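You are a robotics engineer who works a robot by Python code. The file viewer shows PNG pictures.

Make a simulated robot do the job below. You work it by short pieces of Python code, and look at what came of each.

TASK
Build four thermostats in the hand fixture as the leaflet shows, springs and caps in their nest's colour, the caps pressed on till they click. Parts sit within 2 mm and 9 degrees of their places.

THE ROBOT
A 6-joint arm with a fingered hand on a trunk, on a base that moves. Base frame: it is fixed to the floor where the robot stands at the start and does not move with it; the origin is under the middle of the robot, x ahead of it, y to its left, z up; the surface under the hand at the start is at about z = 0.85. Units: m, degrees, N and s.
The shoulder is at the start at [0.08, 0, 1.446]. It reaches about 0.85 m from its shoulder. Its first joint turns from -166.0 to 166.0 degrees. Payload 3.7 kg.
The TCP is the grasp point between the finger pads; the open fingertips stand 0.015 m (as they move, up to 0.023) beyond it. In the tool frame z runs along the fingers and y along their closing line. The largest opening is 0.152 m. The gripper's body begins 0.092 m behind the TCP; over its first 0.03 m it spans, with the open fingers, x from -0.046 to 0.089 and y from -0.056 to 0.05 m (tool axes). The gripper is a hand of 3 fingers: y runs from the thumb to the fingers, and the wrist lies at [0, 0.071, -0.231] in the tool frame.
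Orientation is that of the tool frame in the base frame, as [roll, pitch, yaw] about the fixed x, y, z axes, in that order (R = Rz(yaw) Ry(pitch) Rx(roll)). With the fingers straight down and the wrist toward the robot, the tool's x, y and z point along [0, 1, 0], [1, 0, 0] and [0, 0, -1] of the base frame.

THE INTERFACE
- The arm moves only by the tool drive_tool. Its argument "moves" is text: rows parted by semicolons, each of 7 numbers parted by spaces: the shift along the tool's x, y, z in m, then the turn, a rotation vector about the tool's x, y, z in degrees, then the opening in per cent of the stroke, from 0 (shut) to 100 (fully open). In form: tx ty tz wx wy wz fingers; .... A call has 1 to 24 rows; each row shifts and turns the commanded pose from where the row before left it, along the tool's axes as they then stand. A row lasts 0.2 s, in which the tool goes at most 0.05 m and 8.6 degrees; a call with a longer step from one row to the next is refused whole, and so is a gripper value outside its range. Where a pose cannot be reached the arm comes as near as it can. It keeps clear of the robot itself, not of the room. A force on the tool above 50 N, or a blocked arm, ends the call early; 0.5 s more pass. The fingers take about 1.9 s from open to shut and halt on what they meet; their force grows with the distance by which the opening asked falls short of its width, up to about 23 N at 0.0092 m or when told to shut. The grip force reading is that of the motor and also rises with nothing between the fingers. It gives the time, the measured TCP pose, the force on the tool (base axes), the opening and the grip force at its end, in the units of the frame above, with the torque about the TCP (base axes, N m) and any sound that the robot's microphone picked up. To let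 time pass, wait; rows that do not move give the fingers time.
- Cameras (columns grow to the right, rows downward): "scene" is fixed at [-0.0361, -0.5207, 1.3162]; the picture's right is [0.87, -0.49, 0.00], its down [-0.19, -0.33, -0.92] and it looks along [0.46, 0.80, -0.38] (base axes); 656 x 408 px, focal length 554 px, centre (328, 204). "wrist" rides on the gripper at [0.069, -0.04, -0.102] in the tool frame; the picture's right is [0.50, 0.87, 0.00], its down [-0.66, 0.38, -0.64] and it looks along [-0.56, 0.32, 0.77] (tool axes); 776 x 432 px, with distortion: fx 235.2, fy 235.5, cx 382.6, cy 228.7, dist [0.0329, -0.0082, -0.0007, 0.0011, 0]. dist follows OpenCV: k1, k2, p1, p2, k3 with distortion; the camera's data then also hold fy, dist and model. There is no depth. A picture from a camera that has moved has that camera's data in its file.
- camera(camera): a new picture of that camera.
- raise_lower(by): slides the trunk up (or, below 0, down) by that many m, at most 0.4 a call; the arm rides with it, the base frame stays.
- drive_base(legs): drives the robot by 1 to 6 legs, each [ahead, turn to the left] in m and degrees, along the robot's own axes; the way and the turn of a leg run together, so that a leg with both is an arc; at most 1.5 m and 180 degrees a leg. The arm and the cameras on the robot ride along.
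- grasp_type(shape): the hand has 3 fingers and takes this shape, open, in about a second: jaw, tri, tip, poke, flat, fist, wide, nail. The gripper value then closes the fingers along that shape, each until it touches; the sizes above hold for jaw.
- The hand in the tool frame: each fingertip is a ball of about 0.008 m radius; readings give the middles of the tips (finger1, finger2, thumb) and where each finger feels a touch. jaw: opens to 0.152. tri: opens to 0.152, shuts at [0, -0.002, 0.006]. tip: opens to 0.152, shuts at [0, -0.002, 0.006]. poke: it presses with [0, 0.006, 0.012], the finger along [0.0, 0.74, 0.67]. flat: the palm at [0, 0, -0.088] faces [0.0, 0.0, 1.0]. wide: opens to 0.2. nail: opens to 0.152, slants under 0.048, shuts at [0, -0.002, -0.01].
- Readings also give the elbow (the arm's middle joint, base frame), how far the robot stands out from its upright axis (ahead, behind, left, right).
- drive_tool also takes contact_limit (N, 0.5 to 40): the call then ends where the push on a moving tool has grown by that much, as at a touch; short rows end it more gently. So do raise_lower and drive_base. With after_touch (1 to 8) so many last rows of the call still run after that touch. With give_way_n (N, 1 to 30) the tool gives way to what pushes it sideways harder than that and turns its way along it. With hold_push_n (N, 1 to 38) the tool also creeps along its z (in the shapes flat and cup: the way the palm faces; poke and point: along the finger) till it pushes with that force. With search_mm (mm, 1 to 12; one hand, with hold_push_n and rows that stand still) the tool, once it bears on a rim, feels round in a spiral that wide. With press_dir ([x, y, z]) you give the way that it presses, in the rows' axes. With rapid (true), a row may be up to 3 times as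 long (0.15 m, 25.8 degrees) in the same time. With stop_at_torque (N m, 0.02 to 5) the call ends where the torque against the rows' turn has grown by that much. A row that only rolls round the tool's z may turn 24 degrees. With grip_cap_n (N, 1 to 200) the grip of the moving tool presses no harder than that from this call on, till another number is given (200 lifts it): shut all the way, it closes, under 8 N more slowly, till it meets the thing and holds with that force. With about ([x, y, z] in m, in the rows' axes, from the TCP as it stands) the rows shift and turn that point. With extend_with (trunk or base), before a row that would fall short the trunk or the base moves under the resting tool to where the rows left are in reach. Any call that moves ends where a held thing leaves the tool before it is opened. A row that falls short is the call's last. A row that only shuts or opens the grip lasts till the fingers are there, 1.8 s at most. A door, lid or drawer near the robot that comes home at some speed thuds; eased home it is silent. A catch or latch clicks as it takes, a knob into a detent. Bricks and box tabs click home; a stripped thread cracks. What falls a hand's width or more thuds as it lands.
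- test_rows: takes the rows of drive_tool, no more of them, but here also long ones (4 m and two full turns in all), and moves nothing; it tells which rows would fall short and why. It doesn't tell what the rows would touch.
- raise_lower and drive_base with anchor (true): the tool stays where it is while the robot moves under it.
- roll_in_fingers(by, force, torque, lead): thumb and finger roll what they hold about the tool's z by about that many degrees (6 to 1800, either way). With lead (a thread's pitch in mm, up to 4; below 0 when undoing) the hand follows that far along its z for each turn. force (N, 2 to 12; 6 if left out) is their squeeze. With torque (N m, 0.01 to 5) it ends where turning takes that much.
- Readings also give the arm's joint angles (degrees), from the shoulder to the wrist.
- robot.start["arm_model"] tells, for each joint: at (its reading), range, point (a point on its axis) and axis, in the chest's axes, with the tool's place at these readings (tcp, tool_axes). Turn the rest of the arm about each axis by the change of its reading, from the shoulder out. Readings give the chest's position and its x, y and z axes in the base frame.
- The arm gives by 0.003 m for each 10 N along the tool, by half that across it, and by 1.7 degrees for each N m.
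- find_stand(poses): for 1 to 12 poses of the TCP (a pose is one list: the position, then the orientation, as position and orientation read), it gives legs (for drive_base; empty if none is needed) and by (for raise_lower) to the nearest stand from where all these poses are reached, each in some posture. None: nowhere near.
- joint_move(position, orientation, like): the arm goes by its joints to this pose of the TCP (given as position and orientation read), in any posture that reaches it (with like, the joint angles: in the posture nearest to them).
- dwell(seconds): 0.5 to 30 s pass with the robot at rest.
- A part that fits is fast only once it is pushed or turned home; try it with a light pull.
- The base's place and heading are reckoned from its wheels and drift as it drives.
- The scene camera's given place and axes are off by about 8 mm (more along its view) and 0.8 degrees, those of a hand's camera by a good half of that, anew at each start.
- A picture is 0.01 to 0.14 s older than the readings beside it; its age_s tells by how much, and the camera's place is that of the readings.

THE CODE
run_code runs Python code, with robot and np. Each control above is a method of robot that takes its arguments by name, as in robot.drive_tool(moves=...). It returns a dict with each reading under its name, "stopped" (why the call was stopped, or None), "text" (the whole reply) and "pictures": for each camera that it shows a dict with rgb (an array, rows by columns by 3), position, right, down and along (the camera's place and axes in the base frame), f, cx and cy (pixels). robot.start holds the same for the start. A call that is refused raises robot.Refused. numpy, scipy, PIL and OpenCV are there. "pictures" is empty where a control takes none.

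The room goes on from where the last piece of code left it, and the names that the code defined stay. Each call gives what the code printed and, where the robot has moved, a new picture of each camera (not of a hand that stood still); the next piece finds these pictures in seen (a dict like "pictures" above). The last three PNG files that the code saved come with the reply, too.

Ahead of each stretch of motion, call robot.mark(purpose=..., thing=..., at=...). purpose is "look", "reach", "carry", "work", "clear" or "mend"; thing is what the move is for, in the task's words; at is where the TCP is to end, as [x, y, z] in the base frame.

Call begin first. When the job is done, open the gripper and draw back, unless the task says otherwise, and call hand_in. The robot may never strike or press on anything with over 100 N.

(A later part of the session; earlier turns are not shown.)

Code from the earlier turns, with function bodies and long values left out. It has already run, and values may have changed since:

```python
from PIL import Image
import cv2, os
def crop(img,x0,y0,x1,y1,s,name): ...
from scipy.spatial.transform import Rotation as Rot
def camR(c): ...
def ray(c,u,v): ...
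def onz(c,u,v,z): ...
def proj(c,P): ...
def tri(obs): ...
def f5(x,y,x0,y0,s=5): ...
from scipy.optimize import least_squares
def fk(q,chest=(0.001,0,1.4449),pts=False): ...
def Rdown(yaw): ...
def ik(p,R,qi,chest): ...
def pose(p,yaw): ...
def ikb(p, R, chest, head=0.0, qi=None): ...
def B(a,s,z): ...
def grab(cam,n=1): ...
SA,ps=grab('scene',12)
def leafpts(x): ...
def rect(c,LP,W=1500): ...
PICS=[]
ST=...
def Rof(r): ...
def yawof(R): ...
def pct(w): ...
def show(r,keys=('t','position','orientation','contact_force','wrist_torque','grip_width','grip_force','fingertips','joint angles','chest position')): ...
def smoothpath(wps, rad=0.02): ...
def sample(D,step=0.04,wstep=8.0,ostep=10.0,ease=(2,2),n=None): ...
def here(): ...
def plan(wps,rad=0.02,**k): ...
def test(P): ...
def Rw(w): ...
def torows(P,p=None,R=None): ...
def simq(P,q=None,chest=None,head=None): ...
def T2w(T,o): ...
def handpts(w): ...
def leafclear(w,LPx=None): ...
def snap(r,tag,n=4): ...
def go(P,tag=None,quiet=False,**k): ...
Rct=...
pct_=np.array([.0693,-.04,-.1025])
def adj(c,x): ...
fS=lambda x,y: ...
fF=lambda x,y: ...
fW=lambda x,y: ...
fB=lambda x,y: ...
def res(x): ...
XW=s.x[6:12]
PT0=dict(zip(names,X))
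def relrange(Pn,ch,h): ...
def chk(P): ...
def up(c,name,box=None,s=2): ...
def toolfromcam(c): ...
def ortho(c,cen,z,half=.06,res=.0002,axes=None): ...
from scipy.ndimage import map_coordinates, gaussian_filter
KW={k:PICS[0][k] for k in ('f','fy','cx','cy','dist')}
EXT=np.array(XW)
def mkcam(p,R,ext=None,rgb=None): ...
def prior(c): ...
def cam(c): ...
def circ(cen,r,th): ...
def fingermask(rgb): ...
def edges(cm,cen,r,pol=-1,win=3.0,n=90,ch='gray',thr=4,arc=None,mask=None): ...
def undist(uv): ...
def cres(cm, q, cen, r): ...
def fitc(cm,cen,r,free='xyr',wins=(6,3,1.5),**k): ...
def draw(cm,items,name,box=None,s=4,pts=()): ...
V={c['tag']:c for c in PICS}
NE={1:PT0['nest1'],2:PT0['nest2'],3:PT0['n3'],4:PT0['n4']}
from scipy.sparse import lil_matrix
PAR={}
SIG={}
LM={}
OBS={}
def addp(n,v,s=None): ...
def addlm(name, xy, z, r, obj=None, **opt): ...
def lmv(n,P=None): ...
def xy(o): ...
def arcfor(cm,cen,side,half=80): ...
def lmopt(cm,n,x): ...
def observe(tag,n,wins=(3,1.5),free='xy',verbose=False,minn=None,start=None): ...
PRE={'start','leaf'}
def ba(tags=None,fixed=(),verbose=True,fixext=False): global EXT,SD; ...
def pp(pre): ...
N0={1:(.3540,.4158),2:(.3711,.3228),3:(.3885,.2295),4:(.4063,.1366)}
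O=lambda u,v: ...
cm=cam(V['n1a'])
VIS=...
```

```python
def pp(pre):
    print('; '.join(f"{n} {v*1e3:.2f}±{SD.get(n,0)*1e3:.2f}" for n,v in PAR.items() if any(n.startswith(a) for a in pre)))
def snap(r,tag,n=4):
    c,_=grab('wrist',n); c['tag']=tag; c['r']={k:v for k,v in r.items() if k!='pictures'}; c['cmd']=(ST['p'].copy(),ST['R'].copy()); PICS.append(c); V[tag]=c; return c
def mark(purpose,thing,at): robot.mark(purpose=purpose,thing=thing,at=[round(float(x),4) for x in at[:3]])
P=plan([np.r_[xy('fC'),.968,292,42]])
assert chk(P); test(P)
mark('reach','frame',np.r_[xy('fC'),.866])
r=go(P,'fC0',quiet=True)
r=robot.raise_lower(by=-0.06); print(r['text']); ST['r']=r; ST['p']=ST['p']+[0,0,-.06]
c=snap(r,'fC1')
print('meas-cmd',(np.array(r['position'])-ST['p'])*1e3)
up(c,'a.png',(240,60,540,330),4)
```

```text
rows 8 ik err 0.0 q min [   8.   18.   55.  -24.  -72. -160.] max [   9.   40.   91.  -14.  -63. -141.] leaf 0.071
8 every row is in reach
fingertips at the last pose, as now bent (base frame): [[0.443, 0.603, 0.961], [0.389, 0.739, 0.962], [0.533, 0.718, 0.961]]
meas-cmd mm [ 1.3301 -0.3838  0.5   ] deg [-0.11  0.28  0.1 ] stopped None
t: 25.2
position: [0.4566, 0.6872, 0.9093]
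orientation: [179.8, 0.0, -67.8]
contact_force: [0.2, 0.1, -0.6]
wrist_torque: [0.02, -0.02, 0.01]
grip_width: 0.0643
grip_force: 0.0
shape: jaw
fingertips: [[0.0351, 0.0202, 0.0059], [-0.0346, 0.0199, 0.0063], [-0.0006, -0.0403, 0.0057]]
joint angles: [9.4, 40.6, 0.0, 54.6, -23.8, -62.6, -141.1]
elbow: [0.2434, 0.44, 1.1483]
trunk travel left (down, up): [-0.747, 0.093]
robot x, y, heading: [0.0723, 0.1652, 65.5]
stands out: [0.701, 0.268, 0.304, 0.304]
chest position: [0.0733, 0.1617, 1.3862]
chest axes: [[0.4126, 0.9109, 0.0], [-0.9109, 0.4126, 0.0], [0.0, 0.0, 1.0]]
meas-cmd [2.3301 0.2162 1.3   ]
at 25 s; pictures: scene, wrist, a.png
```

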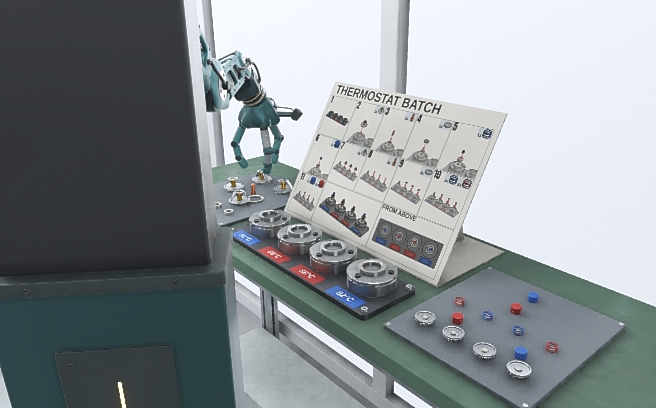

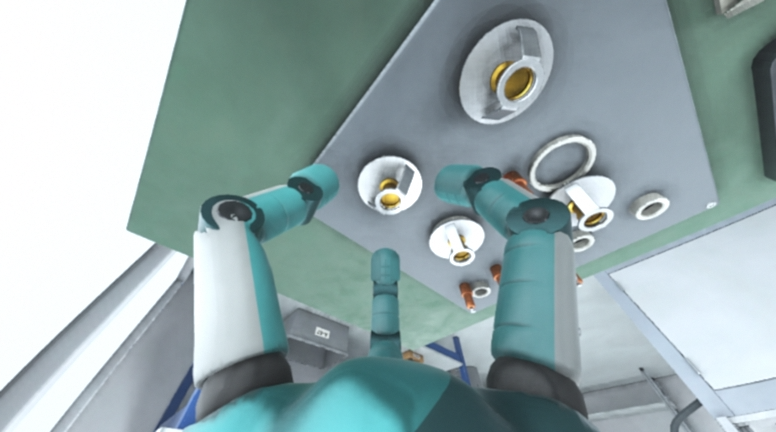

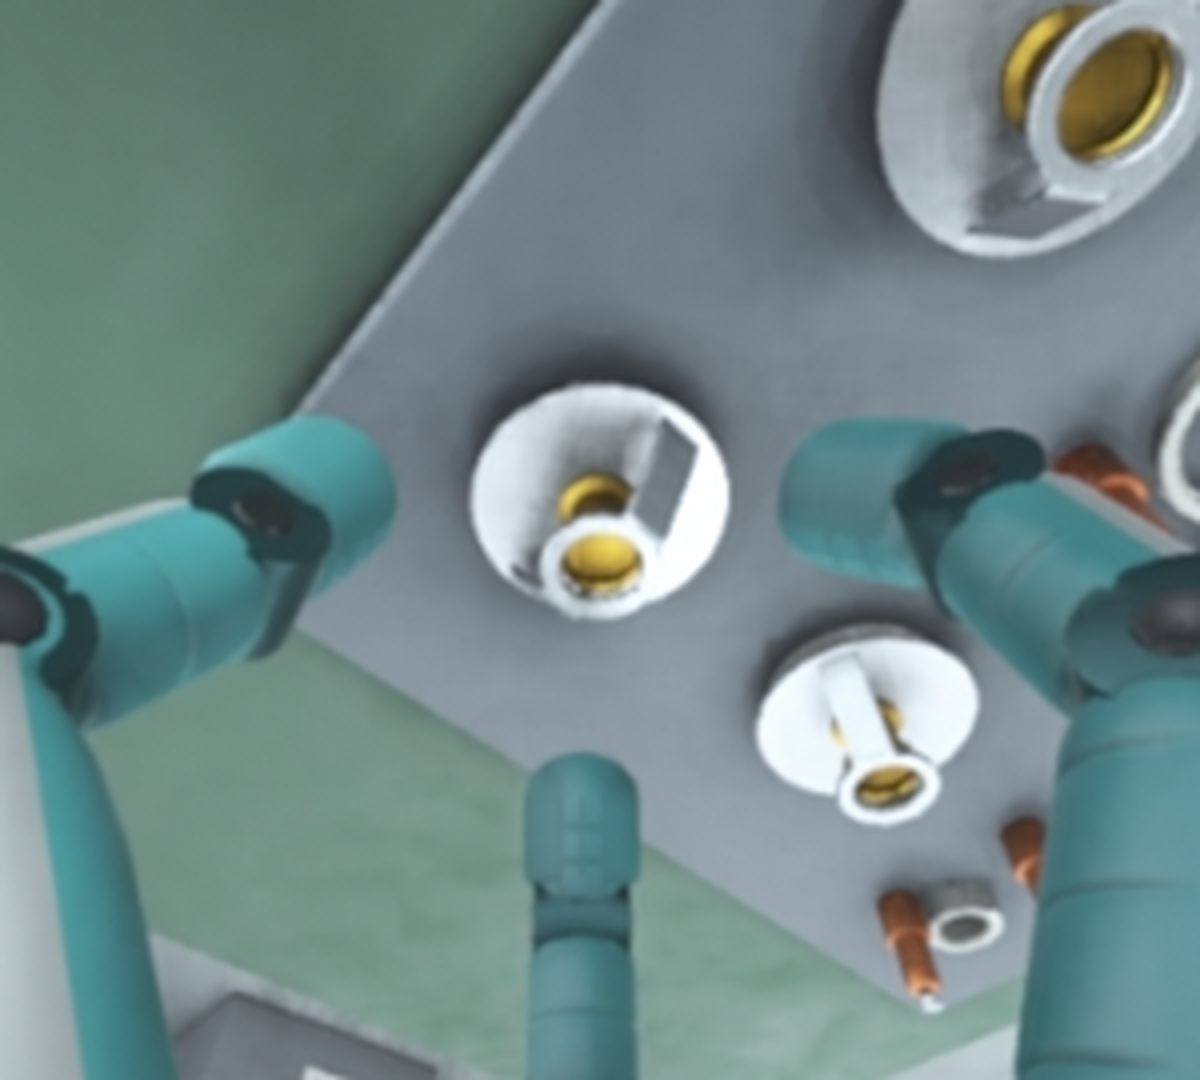

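```python
addp('z.fs',.853,.003); addp('z.tray',.847,.004); PAR['z.fs']=.853; PAR['z.tray']=.847
for n,(t,uv) in dict(fs1=('n4a',(433,57.5)),fs2=('n4a',(348.5,153.5)),fs3=('n1a',f5(981,675,240,100)),fs4=('lt1',f5(118,368,540,0))).items(): PAR[n+'.x'],PAR[n+'.y']=onz(cam(V[t]),*uv,.853)[:2]
for k in [('leaf','sc40'),('lt1','sc11')]: OBS.pop(k,None)
cm=cam(V['fC1'])
for n,uv in dict(C=f5(599,566,240,60,4),D=(516.5,82.5),B=f5(889,788,240,60,4),A=(594,219)).items():
    o,d=ray(cm,*uv); t=((xy('f'+n)-o[:2])@d[:2])/(d[:2]@d[:2]); print(n,o+t*d,xy('f'+n))
for n in 'ABCD':
    addlm(f'f{n}top',xy('f'+n),('z.ftop'+n,.882),('r.ftopin',.0075),obj='f'+n,pol=-1,ch='brass',n=30,thr=10,side='near',half=100)
    addlm(f'f{n}topo',xy('f'+n),('z.ftop'+n,.882),('r.ftop',.011),obj='f'+n,pol=-1,n=30,thr=10,side='far',half=60)
for n in ['fB','fC','fD','fA','h0','h3','ls2']: observe('fC1',n,wins=(5,3,1.5),verbose=True,minn=.35)
ba(); pp(['z.fl','r.fl','f','z.tray','z.hold'])
draw(cam(V['fC1']),[lmv(n) for n in LM if n[0] in 'fhl'],'a.png',(340,0,700,320),4)
```

```text
C [0.4539 0.6864 0.8779] [0.4543 0.687 ]
D [0.4707 0.5975 0.8768] [0.4707 0.5975]
B [0.3749 0.6712 0.8789] [0.3751 0.6721]
A [0.3549 0.5819 0.8785] [0.3549 0.5819]
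fC1 fB [-1.53 -0.38  0.    0.  ] 51 0.13
fC1 fC [-1.24 -0.48  0.    0.  ] 54 0.22
fC1 fD [-1.31 -0.68  0.    0.  ] 60 0.13
fC1 fA [-1.74 -0.75  0.    0.  ] 29 0.18
fC1 h0 [-1.62 -0.18  0.    0.  ] 24 0.14
fC1 h3 [-1.92 -0.99  0.    0.  ] 24 0.23
fC1 ls2 not found
ext [-1.1  -5.36 -4.98 -3.42 -1.26 -9.4 ] sd [0.77 2.27 2.69 1.41 1.17 1.15]
  fC1 [ 0.35  0.07 -0.19  0.47 -0.23  0.43]
  leaf [ 0.01 -0.01  0.49 -0.72 -0.37  0.84]
  lt1 [-0.43 -0.02 -0.3  -0.39 -0.08 -1.23]
  n1a [ 0.21 -0.27  0.18  0.24  0.14  1.06]
  n4a [-0.11  0.22 -0.1   0.55  0.22 -0.13]
  start [-0.02  0.02 -0.07  0.01 -0.15 -0.77]
worst [('lt1', 'ls2', 1.3), ('lt1', 'n1', 0.36), ('start', 'capR1b', 0.35), ('start', 'sB1peg', 0.31), ('n1a', 'fA', 0.3), ('leaf', 'n3', 0.29), ('leaf', 'sc31', 0.29), ('n1a', 'h3', 0.29)]
fA.x 354.37±0.60; fA.y 581.22±0.53; z.flA 859.09±3.52; r.fl 23.63±0.07; fB.x 374.45±0.67; fB.y 671.10±0.65; z.flB 858.86±3.53; fC.x 453.35±0.68; fC.y 685.84±0.71; z.flC 858.63±3.53; fD.x 469.71±0.67; fD.y 596.82±0.57; z.flD 858.60±3.52; z.hold 857.07±3.52; z.tray 846.91±3.82; fs1.x 353.89±0.72; fs1.y 78.73±0.99; fs2.x 451.69±1.77; fs2.y 96.83±1.30; fs3.x 283.48±2.38; fs3.y 453.11±3.52; fs4.x 380.32±1.72; fs4.y 466.99±2.44
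Traceback (most recent call last):
  File "code24", line 13, in <module>
    draw(cam(V['fC1']),[lmv(n) for n in LM if n[0] in 'fhl'],'a.png',(340,0,700,320),4)
    ~~~~^^^^^^^^^^^^^^^^^^^^^^^^^^^^^^^^^^^^^^^^^^^^^^^^^^^^^^^^^^^^^^^^^^^^^^^^^^^^^^^
  File "code20", line 62, in draw
    for p in T(proj(cm,circ(it[:3],it[3],np.linspace(0,2*np.pi,48,endpoint=False)))): cv2.circle(im,tuple(int(round(a)) for a in p),1,(255,0,255),-1)
                                                                                      ~~~~~~~~~~^^^^^^^^^^^^^^^^^^^^^^^^^^^^^^^^^^^^^^^^^^^^^^^^^^^^^
cv2.error: OpenCV(4.12.0) :-1: error: (-5:Bad argument) in function 'circle'
> Overload resolution failed:
>  - Can't parse 'center'. Sequence item with index 0 has a wrong type
>  - Can't parse 'center'. Sequence item with index 0 has a wrong type
at 25 s; pictures: none, as the robot has not moved
```

```python
def draw(cm,items,name,box=None,s=4,pts=(),balls=()):
    box=box or (0,0,776,432); x0,y0,x1,y1=[int(b) for b in box]; x0=max(x0,0); y0=max(y0,0)
    im=cv2.resize(cm['rgb'][y0:y1,x0:x1],None,fx=s,fy=s,interpolation=cv2.INTER_CUBIC)
    T=lambda p:(p-[x0,y0]+.5)*s-.5
    def dots(Pp,col):
        for p in T(Pp):
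            if np.all(np.abs(p)<1e4): cv2.circle(im,(int(round(p[0])),int(round(p[1]))),1,col,-1)
    th=np.linspace(0,2*np.pi,48,endpoint=False)
    for it in items: dots(proj(cm,circ(it[:3],it[3],th)),(255,0,255))
    for E in pts: dots(np.array(E).reshape(-1,2),(0,255,0))
    for b in balls:
        d=b-cm['position']; L=np.linalg.norm(d); d=d/L; e1=np.cross(d,[0,0,1]); e1/=np.linalg.norm(e1); e2=np.cross(d,e1)
        dots(proj(cm,b+.008*L/np.sqrt(L*L-.008**2)*(np.outer(np.cos(th),e1)+np.outer(np.sin(th),e2))),(255,255,0))
    if name: Image.fromarray(im).save(name)
    return im
def tips(c): p,R=c['pose']; return [p+R@np.array(t) for t in c['r']['fingertips']]
OBS.pop(('lt1','ls2'),None)
c=V['fC1']; draw(cam(c),[lmv('fC'),np.r_[xy('fC'),.879,.011]],'a.png',(280,140,500,300),6,balls=tips(c))
c=V['lt1']; draw(cam(c),[],'b.png',(180,100,600,330),3,balls=tips(c))
```

```text
at 25 s; pictures: a.png, b.png
```

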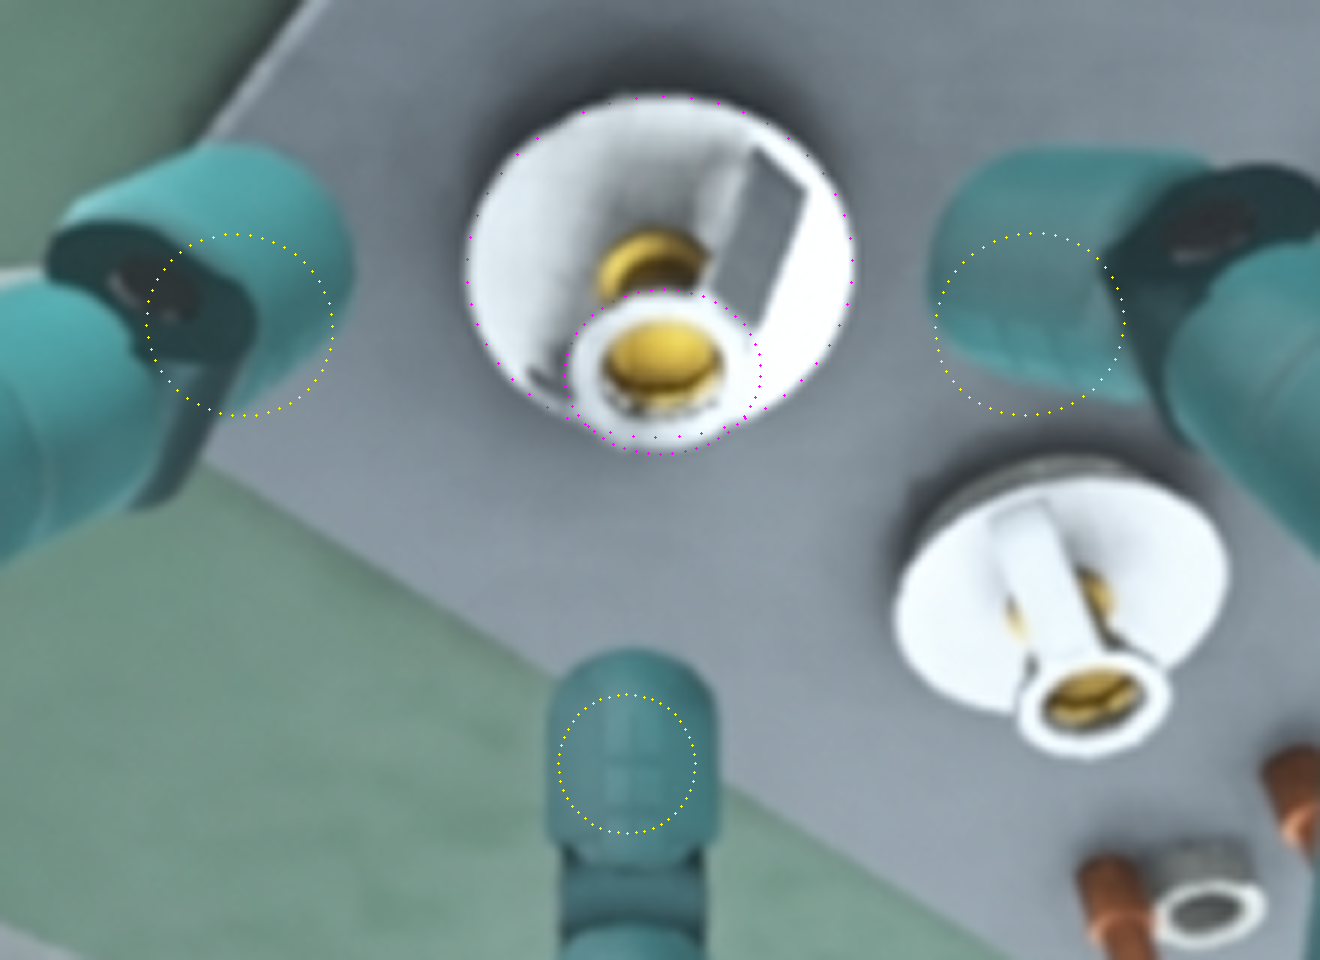

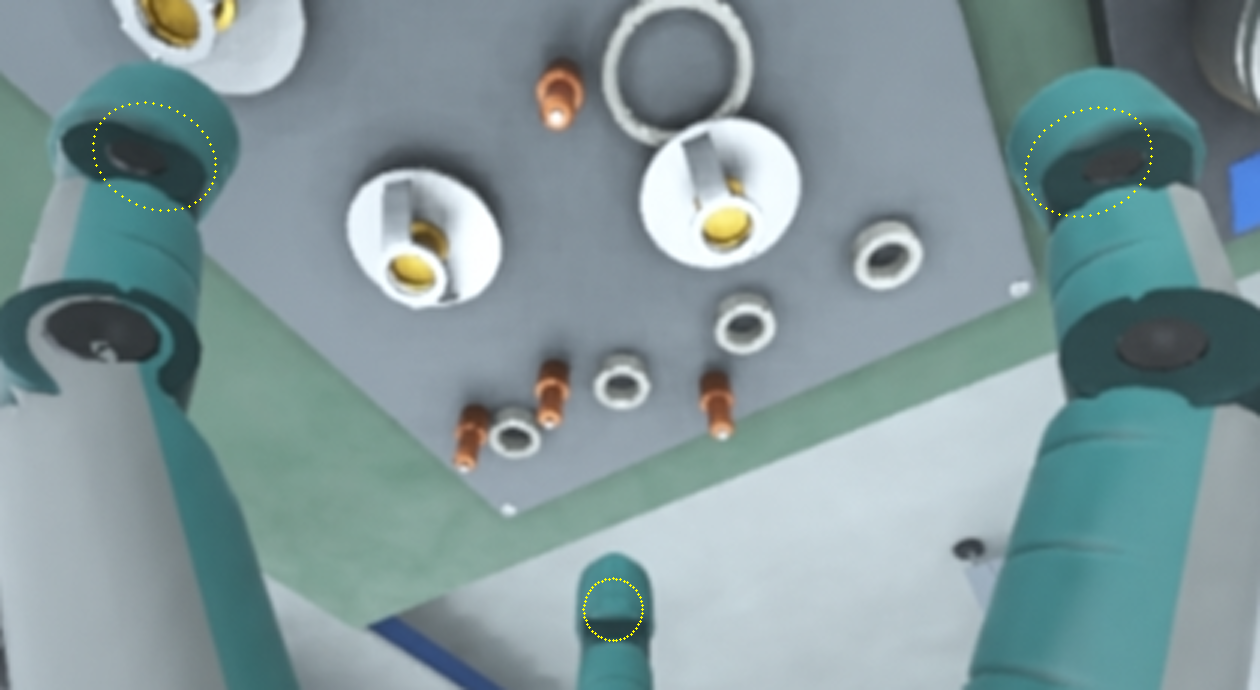

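```python
def rebase(c=None):
    c=c or PICS[-1]; p,R=c['pose']; print('rebase mm',((p-ST['p'])*1e3).round(2),'deg',np.degrees(Rot.from_matrix(R@ST['R'].T).as_rotvec()).round(2)); ST['p']=p.copy(); ST['R']=R.copy()
rebase()
f=xy('fC')
P=plan([np.r_[f,.895,292,41],np.r_[f,.876,292,40]],rad=.005,step=.015,ease=(1,2))
r=go(P,quiet=True); print(r['contact_force'],r['position'])
P=np.array([np.r_[f,z,292,40] for z in np.arange(.875,.859,-.001)])
r=go(P,'fC2',contact_limit=2.0)
```

```text
rebase mm [2.39 0.82 0.76] deg [-0.04  0.23  0.18]
meas-cmd mm [-2.3538 -0.0364 -0.1   ] deg [-0.26 -0.43 -0.3 ] stopped None
[0.3, 0.5, -0.3] [0.451, 0.6858, 0.8759]
t: 27.7
position: [0.453, 0.6867, 0.8741]
orientation: [-179.8, -0.1, -68.3]
contact_force: [0.1, -0.6, -0.1]
wrist_torque: [0.02, 0.01, 0.0]
grip_width: 0.0619
grip_force: 0.1
shape: jaw
fingertips: [[0.0327, 0.0188, 0.0061], [-0.0333, 0.0186, 0.0057], [0.0002, -0.0382, 0.0056]]
touch: [-, [-0.0328, 0.0204, 0.0162], -]
joint angles: [9.1, 40.7, 0.0, 46.7, -26.6, -55.8, -136.4]
elbow: [0.2403, 0.4447, 1.1483]
joints allow a turn about the tool's z of: [30.0, -20.0]
trunk travel left (down, up): [-0.747, 0.093]
robot x, y, heading: [0.0723, 0.1652, 65.5]
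stands out: [0.697, 0.268, 0.304, 0.304]
chest position: [0.0733, 0.1617, 1.3862]
chest axes: [[0.4126, 0.9109, 0.0], [-0.9109, 0.4126, 0.0], [0.0, 0.0, 1.0]]
stopped in row 4: the force on the tool changed by as much as was asked; the commanded pose now lies on the row's line, as far along as the tool got
meas-cmd mm [0. 0. 0.] deg [0. 0. 0.] stopped stopped in row 4: the force on the tool changed by as much as was asked; the commanded pose now lies on the row's line, as far along as the tool got
at 28 s; pictures: scene, wrist
```

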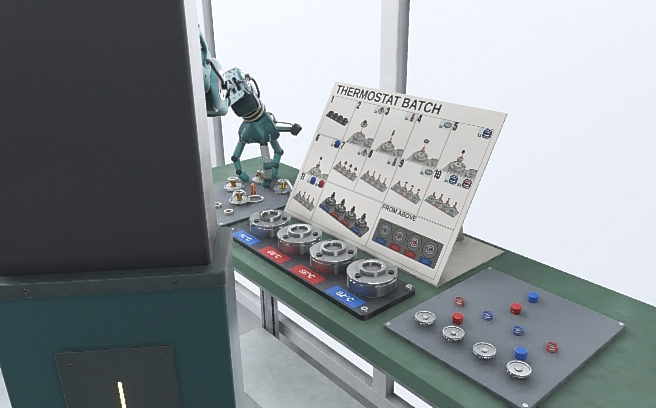

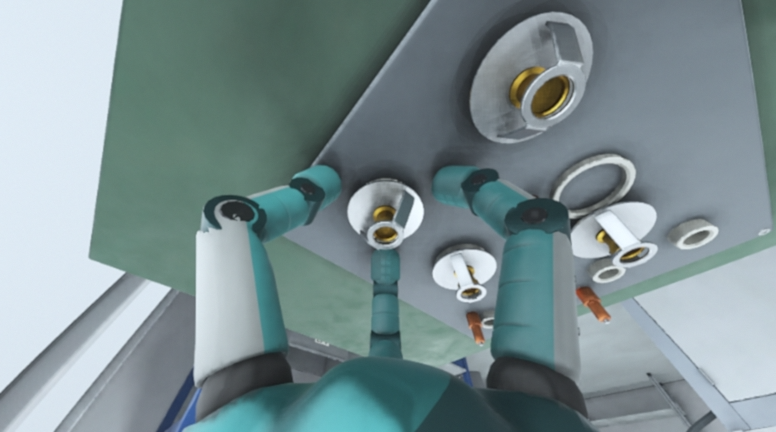

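```python
for n in ['fB','fC','fD','fA','h3']: observe('fC2',n,wins=(5,3,1.5),verbose=True,minn=.35)
ba(verbose=False)
cm=cam(V['lt1']); addlm('bigring',O(814,627),('z.bring',.853),('r.bring',.0205),pol=-1,n=60,thr=10,side='far',half=110)
PAR['bigring.x'],PAR['bigring.y']=onz(cm,406,122,.853)[:2]
addlm('bigringin',xy('bigring'),('z.bring',.853),('r.bringin',.016),obj='bigring',pol=1,n=40,thr=10,side='near',half=80)
for i in range(4):
    addlm(f'h{i}o',xy(f'h{i}'),('z.hold',.857),('r.hold',.0103),obj=f'h{i}',pol=-1,n=24,thr=10,side='far',half=90)
for t in ['lt1','fC1','fC2','n1a']:
    for n in ['h3o','h2o','bigringin']: observe(t,n,wins=(3,1.5),verbose=True)
    if t!='n1a':
        for n in 'ABCD': observe(t,f'f{n}topo',wins=(3,1.5),verbose=True,start=np.r_[xy('f'+n),.879,.0105],minn=.7)
ba(); pp(['z.','r.'])
draw(cam(V['fC2']),[lmv('h3o'),np.r_[xy('h3'),.847,.0103],lmv('bigringin'),np.r_[xy('bigring'),.847,.0205],lmv('fA'),lmv('fAtopo')],'a.png',(540,140,776,300),6)
draw(cam(V['fC2']),[lmv('fC'),lmv('fCtopo'),lmv('fB'),lmv('fBtopo')],'b.png',(280,140,510,320),6)
```

```text
fC2 fB [-0.75  0.42  0.    0.  ] 55 0.15
fC2 fC [-1.01  0.53  0.    0.  ] 52 0.25
fC2 fD [-1.   0.3  0.   0. ] 53 0.21
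fC2 fA [-0.51  0.64  0.    0.  ] 39 0.23
fC2 h3 [0.33 0.76 0.   0.  ] 21 0.28
lt1 h3o [-0.23  0.    0.    0.  ] 24 0.08
lt1 h2o [-0.21 -0.11  0.    0.  ] 24 0.1
lt1 bigringin [-0.82  1.4   0.    0.  ] 39 0.3
lt1 fAtopo not found
lt1 fBtopo [-0.54 -0.29  0.    0.  ] 26 0.25
lt1 fCtopo not found
lt1 fDtopo not found
fC1 h3o [-0.81 -0.47  0.    0.  ] 24 0.11
fC1 h2o [-0.79 -0.17  0.    0.  ] 19 0.15
fC1 bigringin [-1.22  1.54  0.    0.  ] 34 0.21
fC1 fAtopo [-0.1   0.31  0.    0.  ] 27 0.25
fC1 fBtopo [ 0.22 -0.02  0.    0.  ] 30 0.2
fC1 fCtopo [0.4  0.17 0.   0.  ] 27 0.23
fC1 fDtopo not found
fC2 h3o [-0.97 -0.5   0.    0.  ] 23 0.23
fC2 h2o [-0.9  -0.31  0.    0.  ] 23 0.16
fC2 bigringin [-1.18  1.04  0.    0.  ] 33 0.25
fC2 fAtopo [-0.05  0.3   0.    0.  ] 25 0.17
fC2 fBtopo [ 0.32 -0.12  0.    0.  ] 30 0.23
fC2 fCtopo not found
fC2 fDtopo [0.41 0.24 0.   0.  ] 24 0.16
n1a h3o [-0.25  1.25  0.    0.  ] 24 0.06
n1a h2o not found
n1a bigringin [-1.29  2.86  0.    0.  ] 40 0.15
ext [-1.27 -5.45 -4.9  -3.11 -1.35 -9.92] sd [0.7  2.21 2.62 1.26 1.07 1.08]
  fC1 [-0.12  0.12 -0.14  1.67 -1.43  0.29]
  fC2 [ 0.58 -0.18  0.08 -0.85  0.53 -0.01]
  leaf [-0.03 -0.02  0.45 -0.64 -0.25  0.78]
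  lt1 [-0.53  0.13 -0.36 -0.51  0.18 -0.77]
  n1a [ 0.14 -0.26  0.1   0.31  0.29  0.91]
  n4a [-0.06  0.19 -0.14  0.64  0.29 -0.2 ]
  start [ 0.02  0.03  0.02  0.06 -0.23 -0.79]
worst [('fC2', 'fDtopo', 0.82), ('fC2', 'h3', 0.46), ('lt1', 'fBtopo', 0.45), ('fC2', 'h3o', 0.39), ('n1a', 'fA', 0.37), ('start', 'capR1b', 0.36), ('lt1', 'n1', 0.36), ('fC1', 'fCtopo', 0.35)]
z.nest 877.32±3.42; r.nest 40.90±0.08; z.scr 882.35±3.41; r.hex 2.14±0.03; z.ring 885.47±3.42; r.ring 21.80±0.10; z.flA 858.87±3.42; r.fl 23.57±0.06; z.flB 858.64±3.43; z.flC 858.92±3.43; z.flD 858.84±3.42; z.hold 856.96±3.42; r.holdin 6.33±0.05; z.tray 846.91±3.84; r.ts 3.16±0.10; z.fs 853.11±2.95; r.fs 5.21±0.11; z.captop 861.48±3.92; r.cap 7.76±0.09; z.capbot 851.64±3.97; z.speg 854.40±3.91; r.speg 3.66±0.05; z.disc 860.00±0.00; r.disc 16.50±0.00; z.ftopA 879.00±3.42; r.ftopin 7.50±0.00; r.ftop 10.32±0.20; z.ftopB 878.91±3.42; z.ftopC 879.12±3.43; z.ftopD 879.36±3.43; z.bring 853.92±3.42; r.bring 20.50±0.00; r.bringin 16.41±0.11; r.hold 10.42±0.07
at 28 s; pictures: a.png, b.png
```

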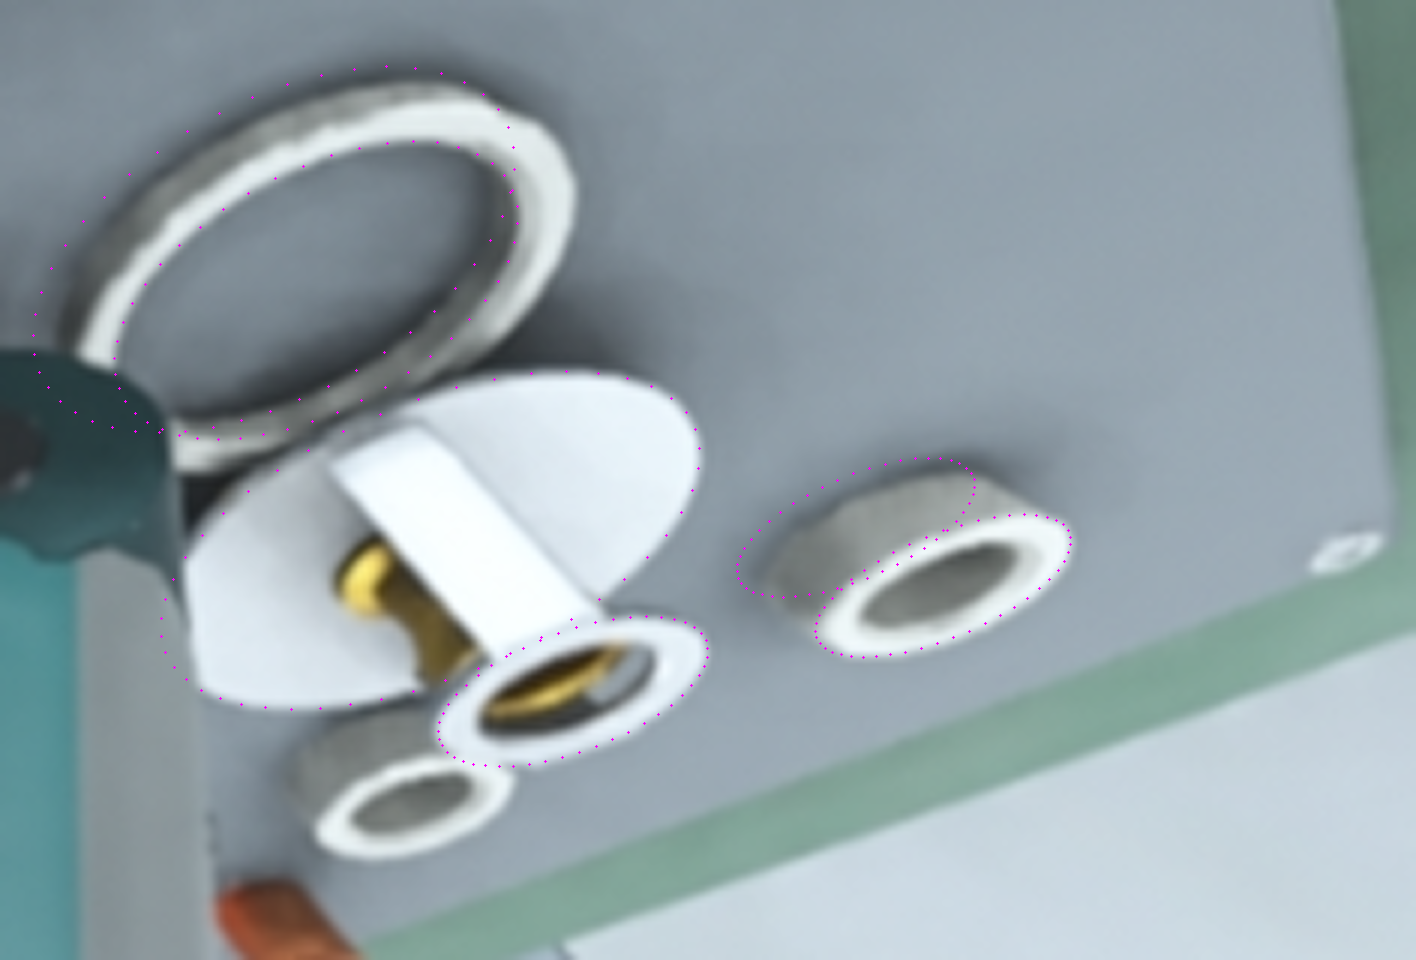

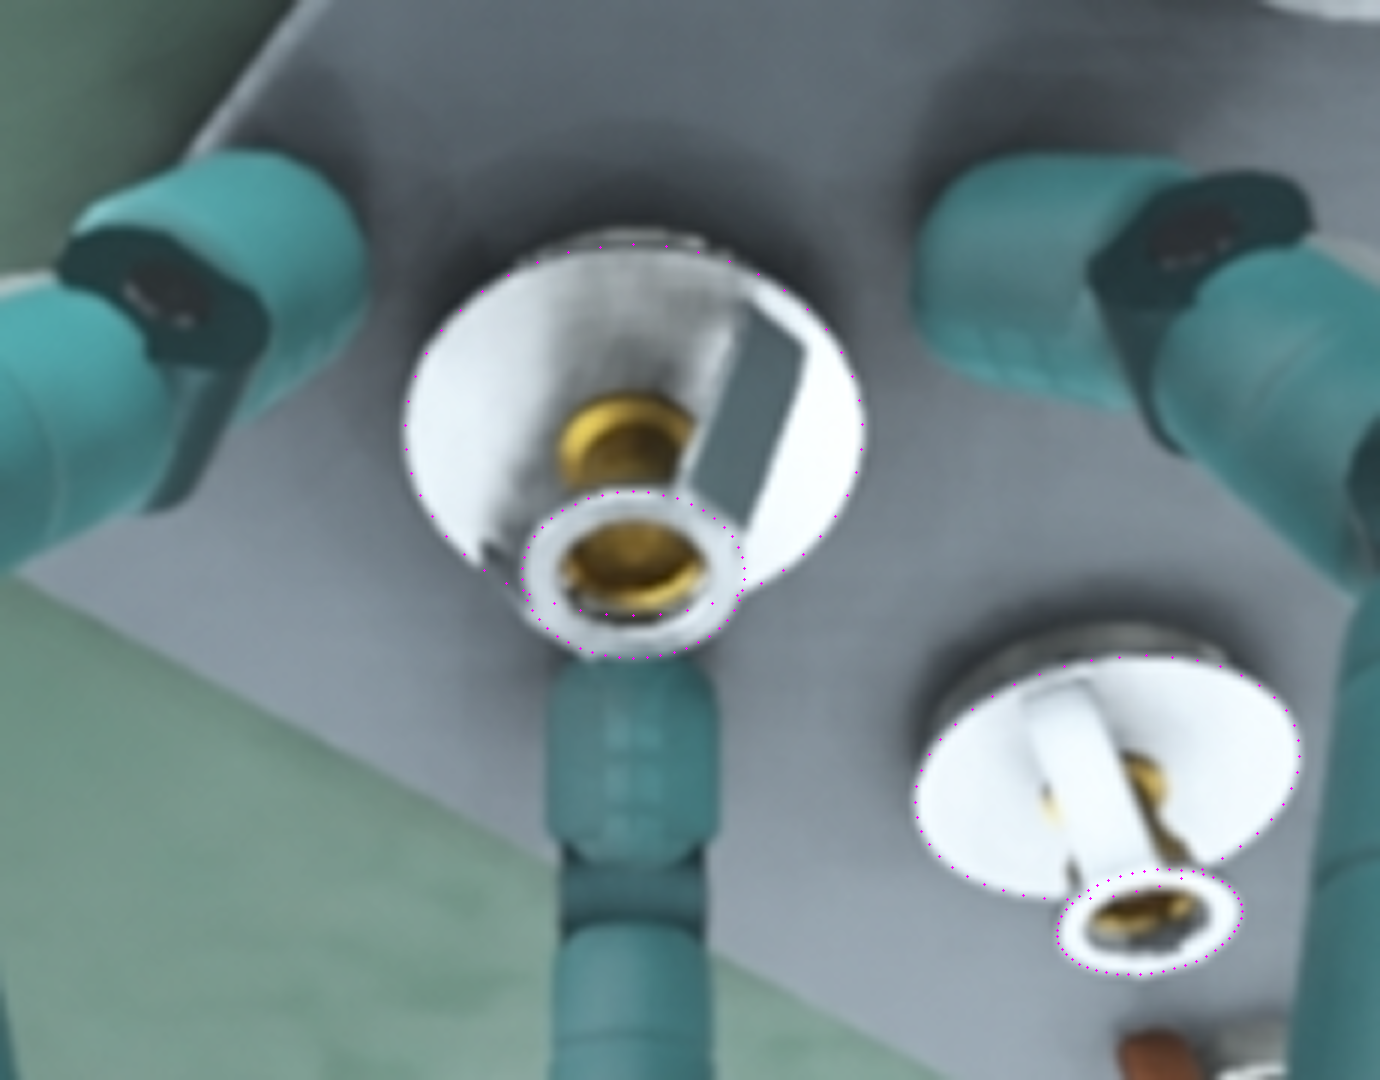

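```python
for n in list(PAR):
    if n.startswith('z.'): PAR[n]+=.0089
SIG['z.hold']=(.8659,.0003); SIG['z.tray']=(.8582,.001); SIG['z.fs']=(.8625,.003); SIG['z.capbot']=(.8579,.0005)
EXT[:3]+=Rct.T@np.array([0,0,-.0089])
OBS.pop(('fC2','fDtopo'),None)
ba(); pp(['z.','fC','n'])
rebase(); f=xy('fC'); print((f-ST['p'][:2])*1e3)
z=ST['p'][2]+.0007
mark('reach','frame',np.r_[f,z])
r=go(np.array([np.r_[f,z,292,38],np.r_[f,z,292,0]]),'fC3',grip_cap_n=10)
c=PICS[-1]; up(c,'a.png',(280,140,510,320),6)
```

```text
ext [ -0.69   0.16 -11.31  -3.29  -1.58  -9.77] sd [0.44 0.5  0.37 1.26 1.06 1.08]
  fC1 [-0.18  0.05 -0.06  1.55 -1.33  0.31]
  fC2 [ 0.58 -0.26  0.2  -0.93  0.69 -0.01]
  leaf [-0.09  0.    0.45 -0.71 -0.32  0.82]
  lt1 [-0.56  0.26 -0.33 -0.52  0.15 -0.8 ]
  n1a [ 0.31 -0.21  0.09  0.28  0.21  0.89]
  n4a [-0.13  0.16 -0.13  0.53  0.28 -0.11]
  start [ 0.08  0.01 -0.13 -0.01 -0.19 -0.91]
worst [('fC2', 'h3', 0.47), ('lt1', 'fBtopo', 0.45), ('fC2', 'h3o', 0.38), ('n1a', 'fA', 0.37), ('lt1', 'n1', 0.35), ('fC1', 'fCtopo', 0.35), ('start', 'capR1b', 0.34), ('n1a', 'h3', 0.33)]
n1.x 354.16±0.35; n1.y 415.57±0.34; z.nest 886.12±0.41; n2.x 371.46±0.34; n2.y 322.49±0.32; n3.x 388.77±0.37; n3.y 229.42±0.35; n4.x 406.09±0.42; n4.y 136.35±0.44; z.scr 891.15±0.39; z.ring 894.25±0.43; z.flA 867.71±0.34; z.flB 867.49±0.39; fC.x 452.89±0.46; fC.y 685.58±0.45; z.flC 867.75±0.47; z.flD 867.65±0.43; z.hold 865.82±0.30; z.tray 858.19±1.00; z.fs 862.61±2.95; z.captop 867.94±0.50; z.capbot 858.00±0.49; z.speg 860.93±0.59; z.disc 868.90±0.00; z.ftopA 887.79±0.35; z.ftopB 887.71±0.40; z.ftopC 887.88±0.54; z.ftopD 888.26±0.00; z.bring 862.76±0.37
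rebase mm [ 0.58 -0.98 -0.11] deg [-0.03  0.04 -0.01]
[-0.6932 -0.1376]
t: 29.0
position: [0.4514, 0.6859, 0.8785]
orientation: [-179.7, 0.2, -67.9]
contact_force: [-1.0, -0.7, 6.1]
wrist_torque: [-0.02, -0.05, 0.01]
grip_width: 0.0407
grip_force: 10.1
shape: jaw
fingertips: [[0.0201, 0.0112, 0.0036], [-0.0209, 0.0114, 0.0038], [-0.0002, -0.0234, 0.0034]]
touch: [[0.0196, 0.0104, 0.0128], [-0.0197, 0.0097, 0.0117], [-0.0011, -0.0242, 0.0123]]
joint angles: [9.2, 40.4, 0.0, 48.1, -25.9, -56.4, -137.3]
elbow: [0.2412, 0.4412, 1.1517]
joints allow a turn about the tool's z of: [30.0, -20.0]
trunk travel left (down, up): [-0.747, 0.093]
robot x, y, heading: [0.0723, 0.1652, 65.5]
stands out: [0.692, 0.268, 0.304, 0.304]
chest position: [0.071, 0.161, 1.3865]
chest axes: [[0.4126, 0.9109, 0.0012], [-0.9109, 0.4126, -0.0003], [-0.0008, -0.001, 1.0]]
meas-cmd mm [-1.491   0.3157  3.8053] deg [ 0.3 -0.2  0.1] stopped None
at 29 s; pictures: scene, wrist, a.png
```

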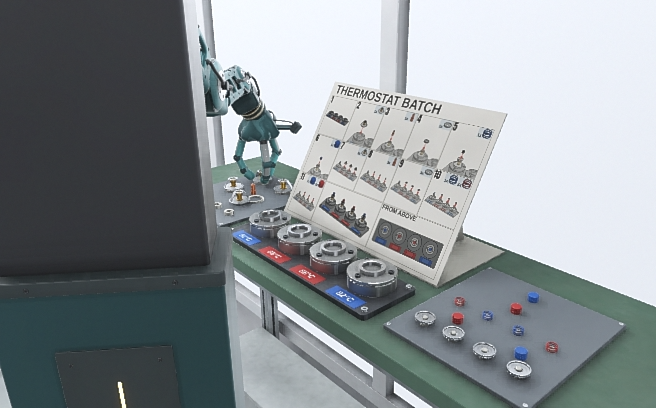

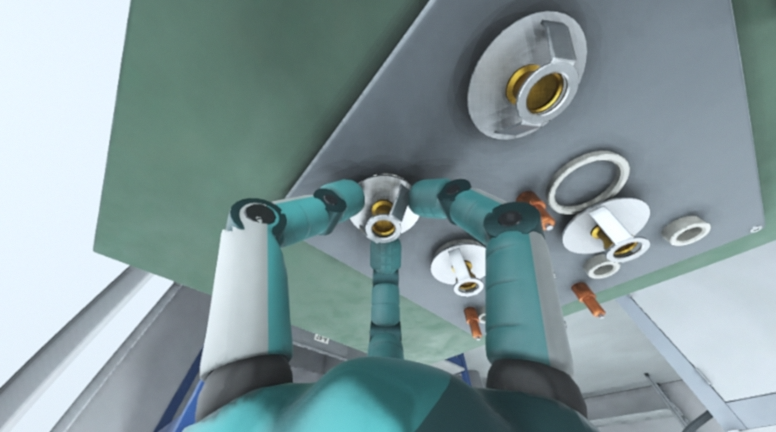

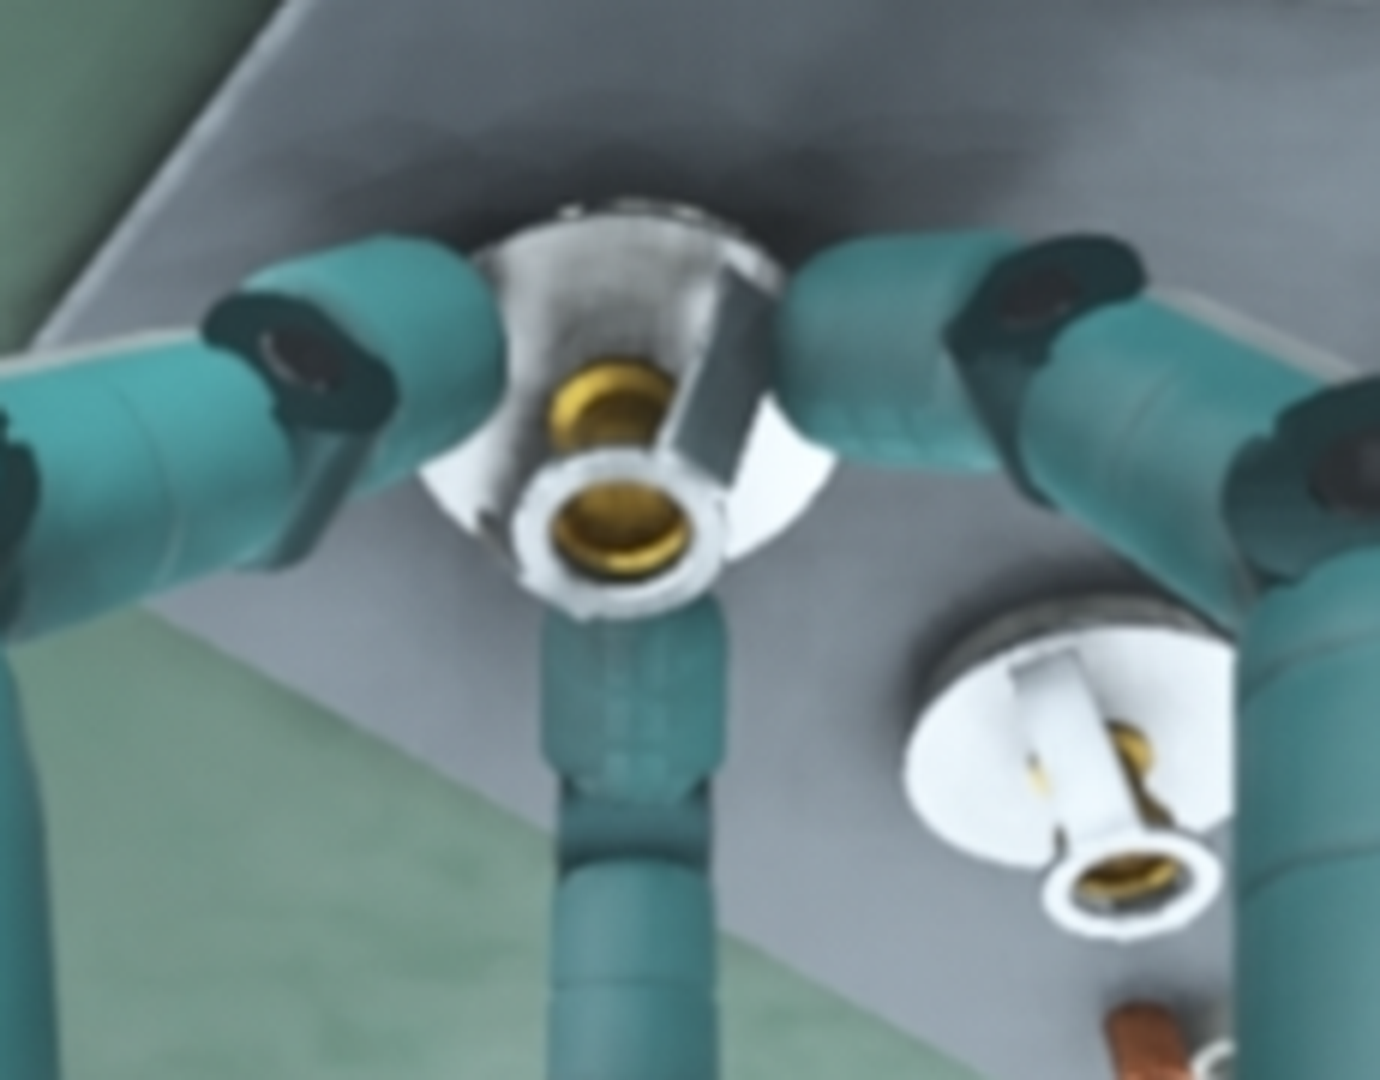

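```python
def toolcam(c): return mkcam(np.zeros(3),np.eye(3),rgb=c['rgb'])
def sideview(c,ang,lat=0.0,res=.0001,rr=(-.005,.075),zz=(-.04,.025)):
    # the finger's radial plane, r to the right, tool z down
    cm=toolcam(c); u=np.array([np.cos(np.radians(ang)),np.sin(np.radians(ang)),0]); w=np.array([-u[1],u[0],0])
    r,z=np.meshgrid(np.arange(rr[0],rr[1],res),np.arange(zz[0],zz[1],res))
    Pn=r.reshape(-1,1)*u+lat*w+z.reshape(-1,1)*np.array([0,0,1.]); m=proj(cm,Pn).reshape(*r.shape,2).astype(np.float32)
    im=cv2.remap(c['rgb'],m[...,0],m[...,1],cv2.INTER_CUBIC)
    for a in np.arange(0,rr[1],.01): im[:,int((a-rr[0])/res)]=(255,255,0)
    for a in np.arange(-.03,zz[1],.01): im[int((a-zz[0])/res),:]=(255,255,0) if abs(a)>1e-6 else (255,0,0)
    return im
Image.fromarray(np.vstack([np.hstack([sideview(V[t],30,-.009),sideview(V[t],270,.009)]) for t in ('fC2','fC3')])).save('a.png')
a=[cv2.resize(V[t]['rgb'][225:365,355:415],None,fx=7,fy=7,interpolation=cv2.INTER_CUBIC) for t in ('lt1','fC1','fC3')]
Image.fromarray(np.hstack(a)).save('b.png')
sc2,_=grab('scene',8)
a=[cv2.resize(SA['rgb'][255:335,465:635],None,fx=8,fy=8,interpolation=cv2.INTER_CUBIC),cv2.resize(sc2['rgb'][130:210,175:345],None,fx=8,fy=8,interpolation=cv2.INTER_CUBIC)]
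Image.fromarray(np.vstack(a)).save('c.png')
```

```text
at 29 s; pictures: a.png, b.png, c.png
```

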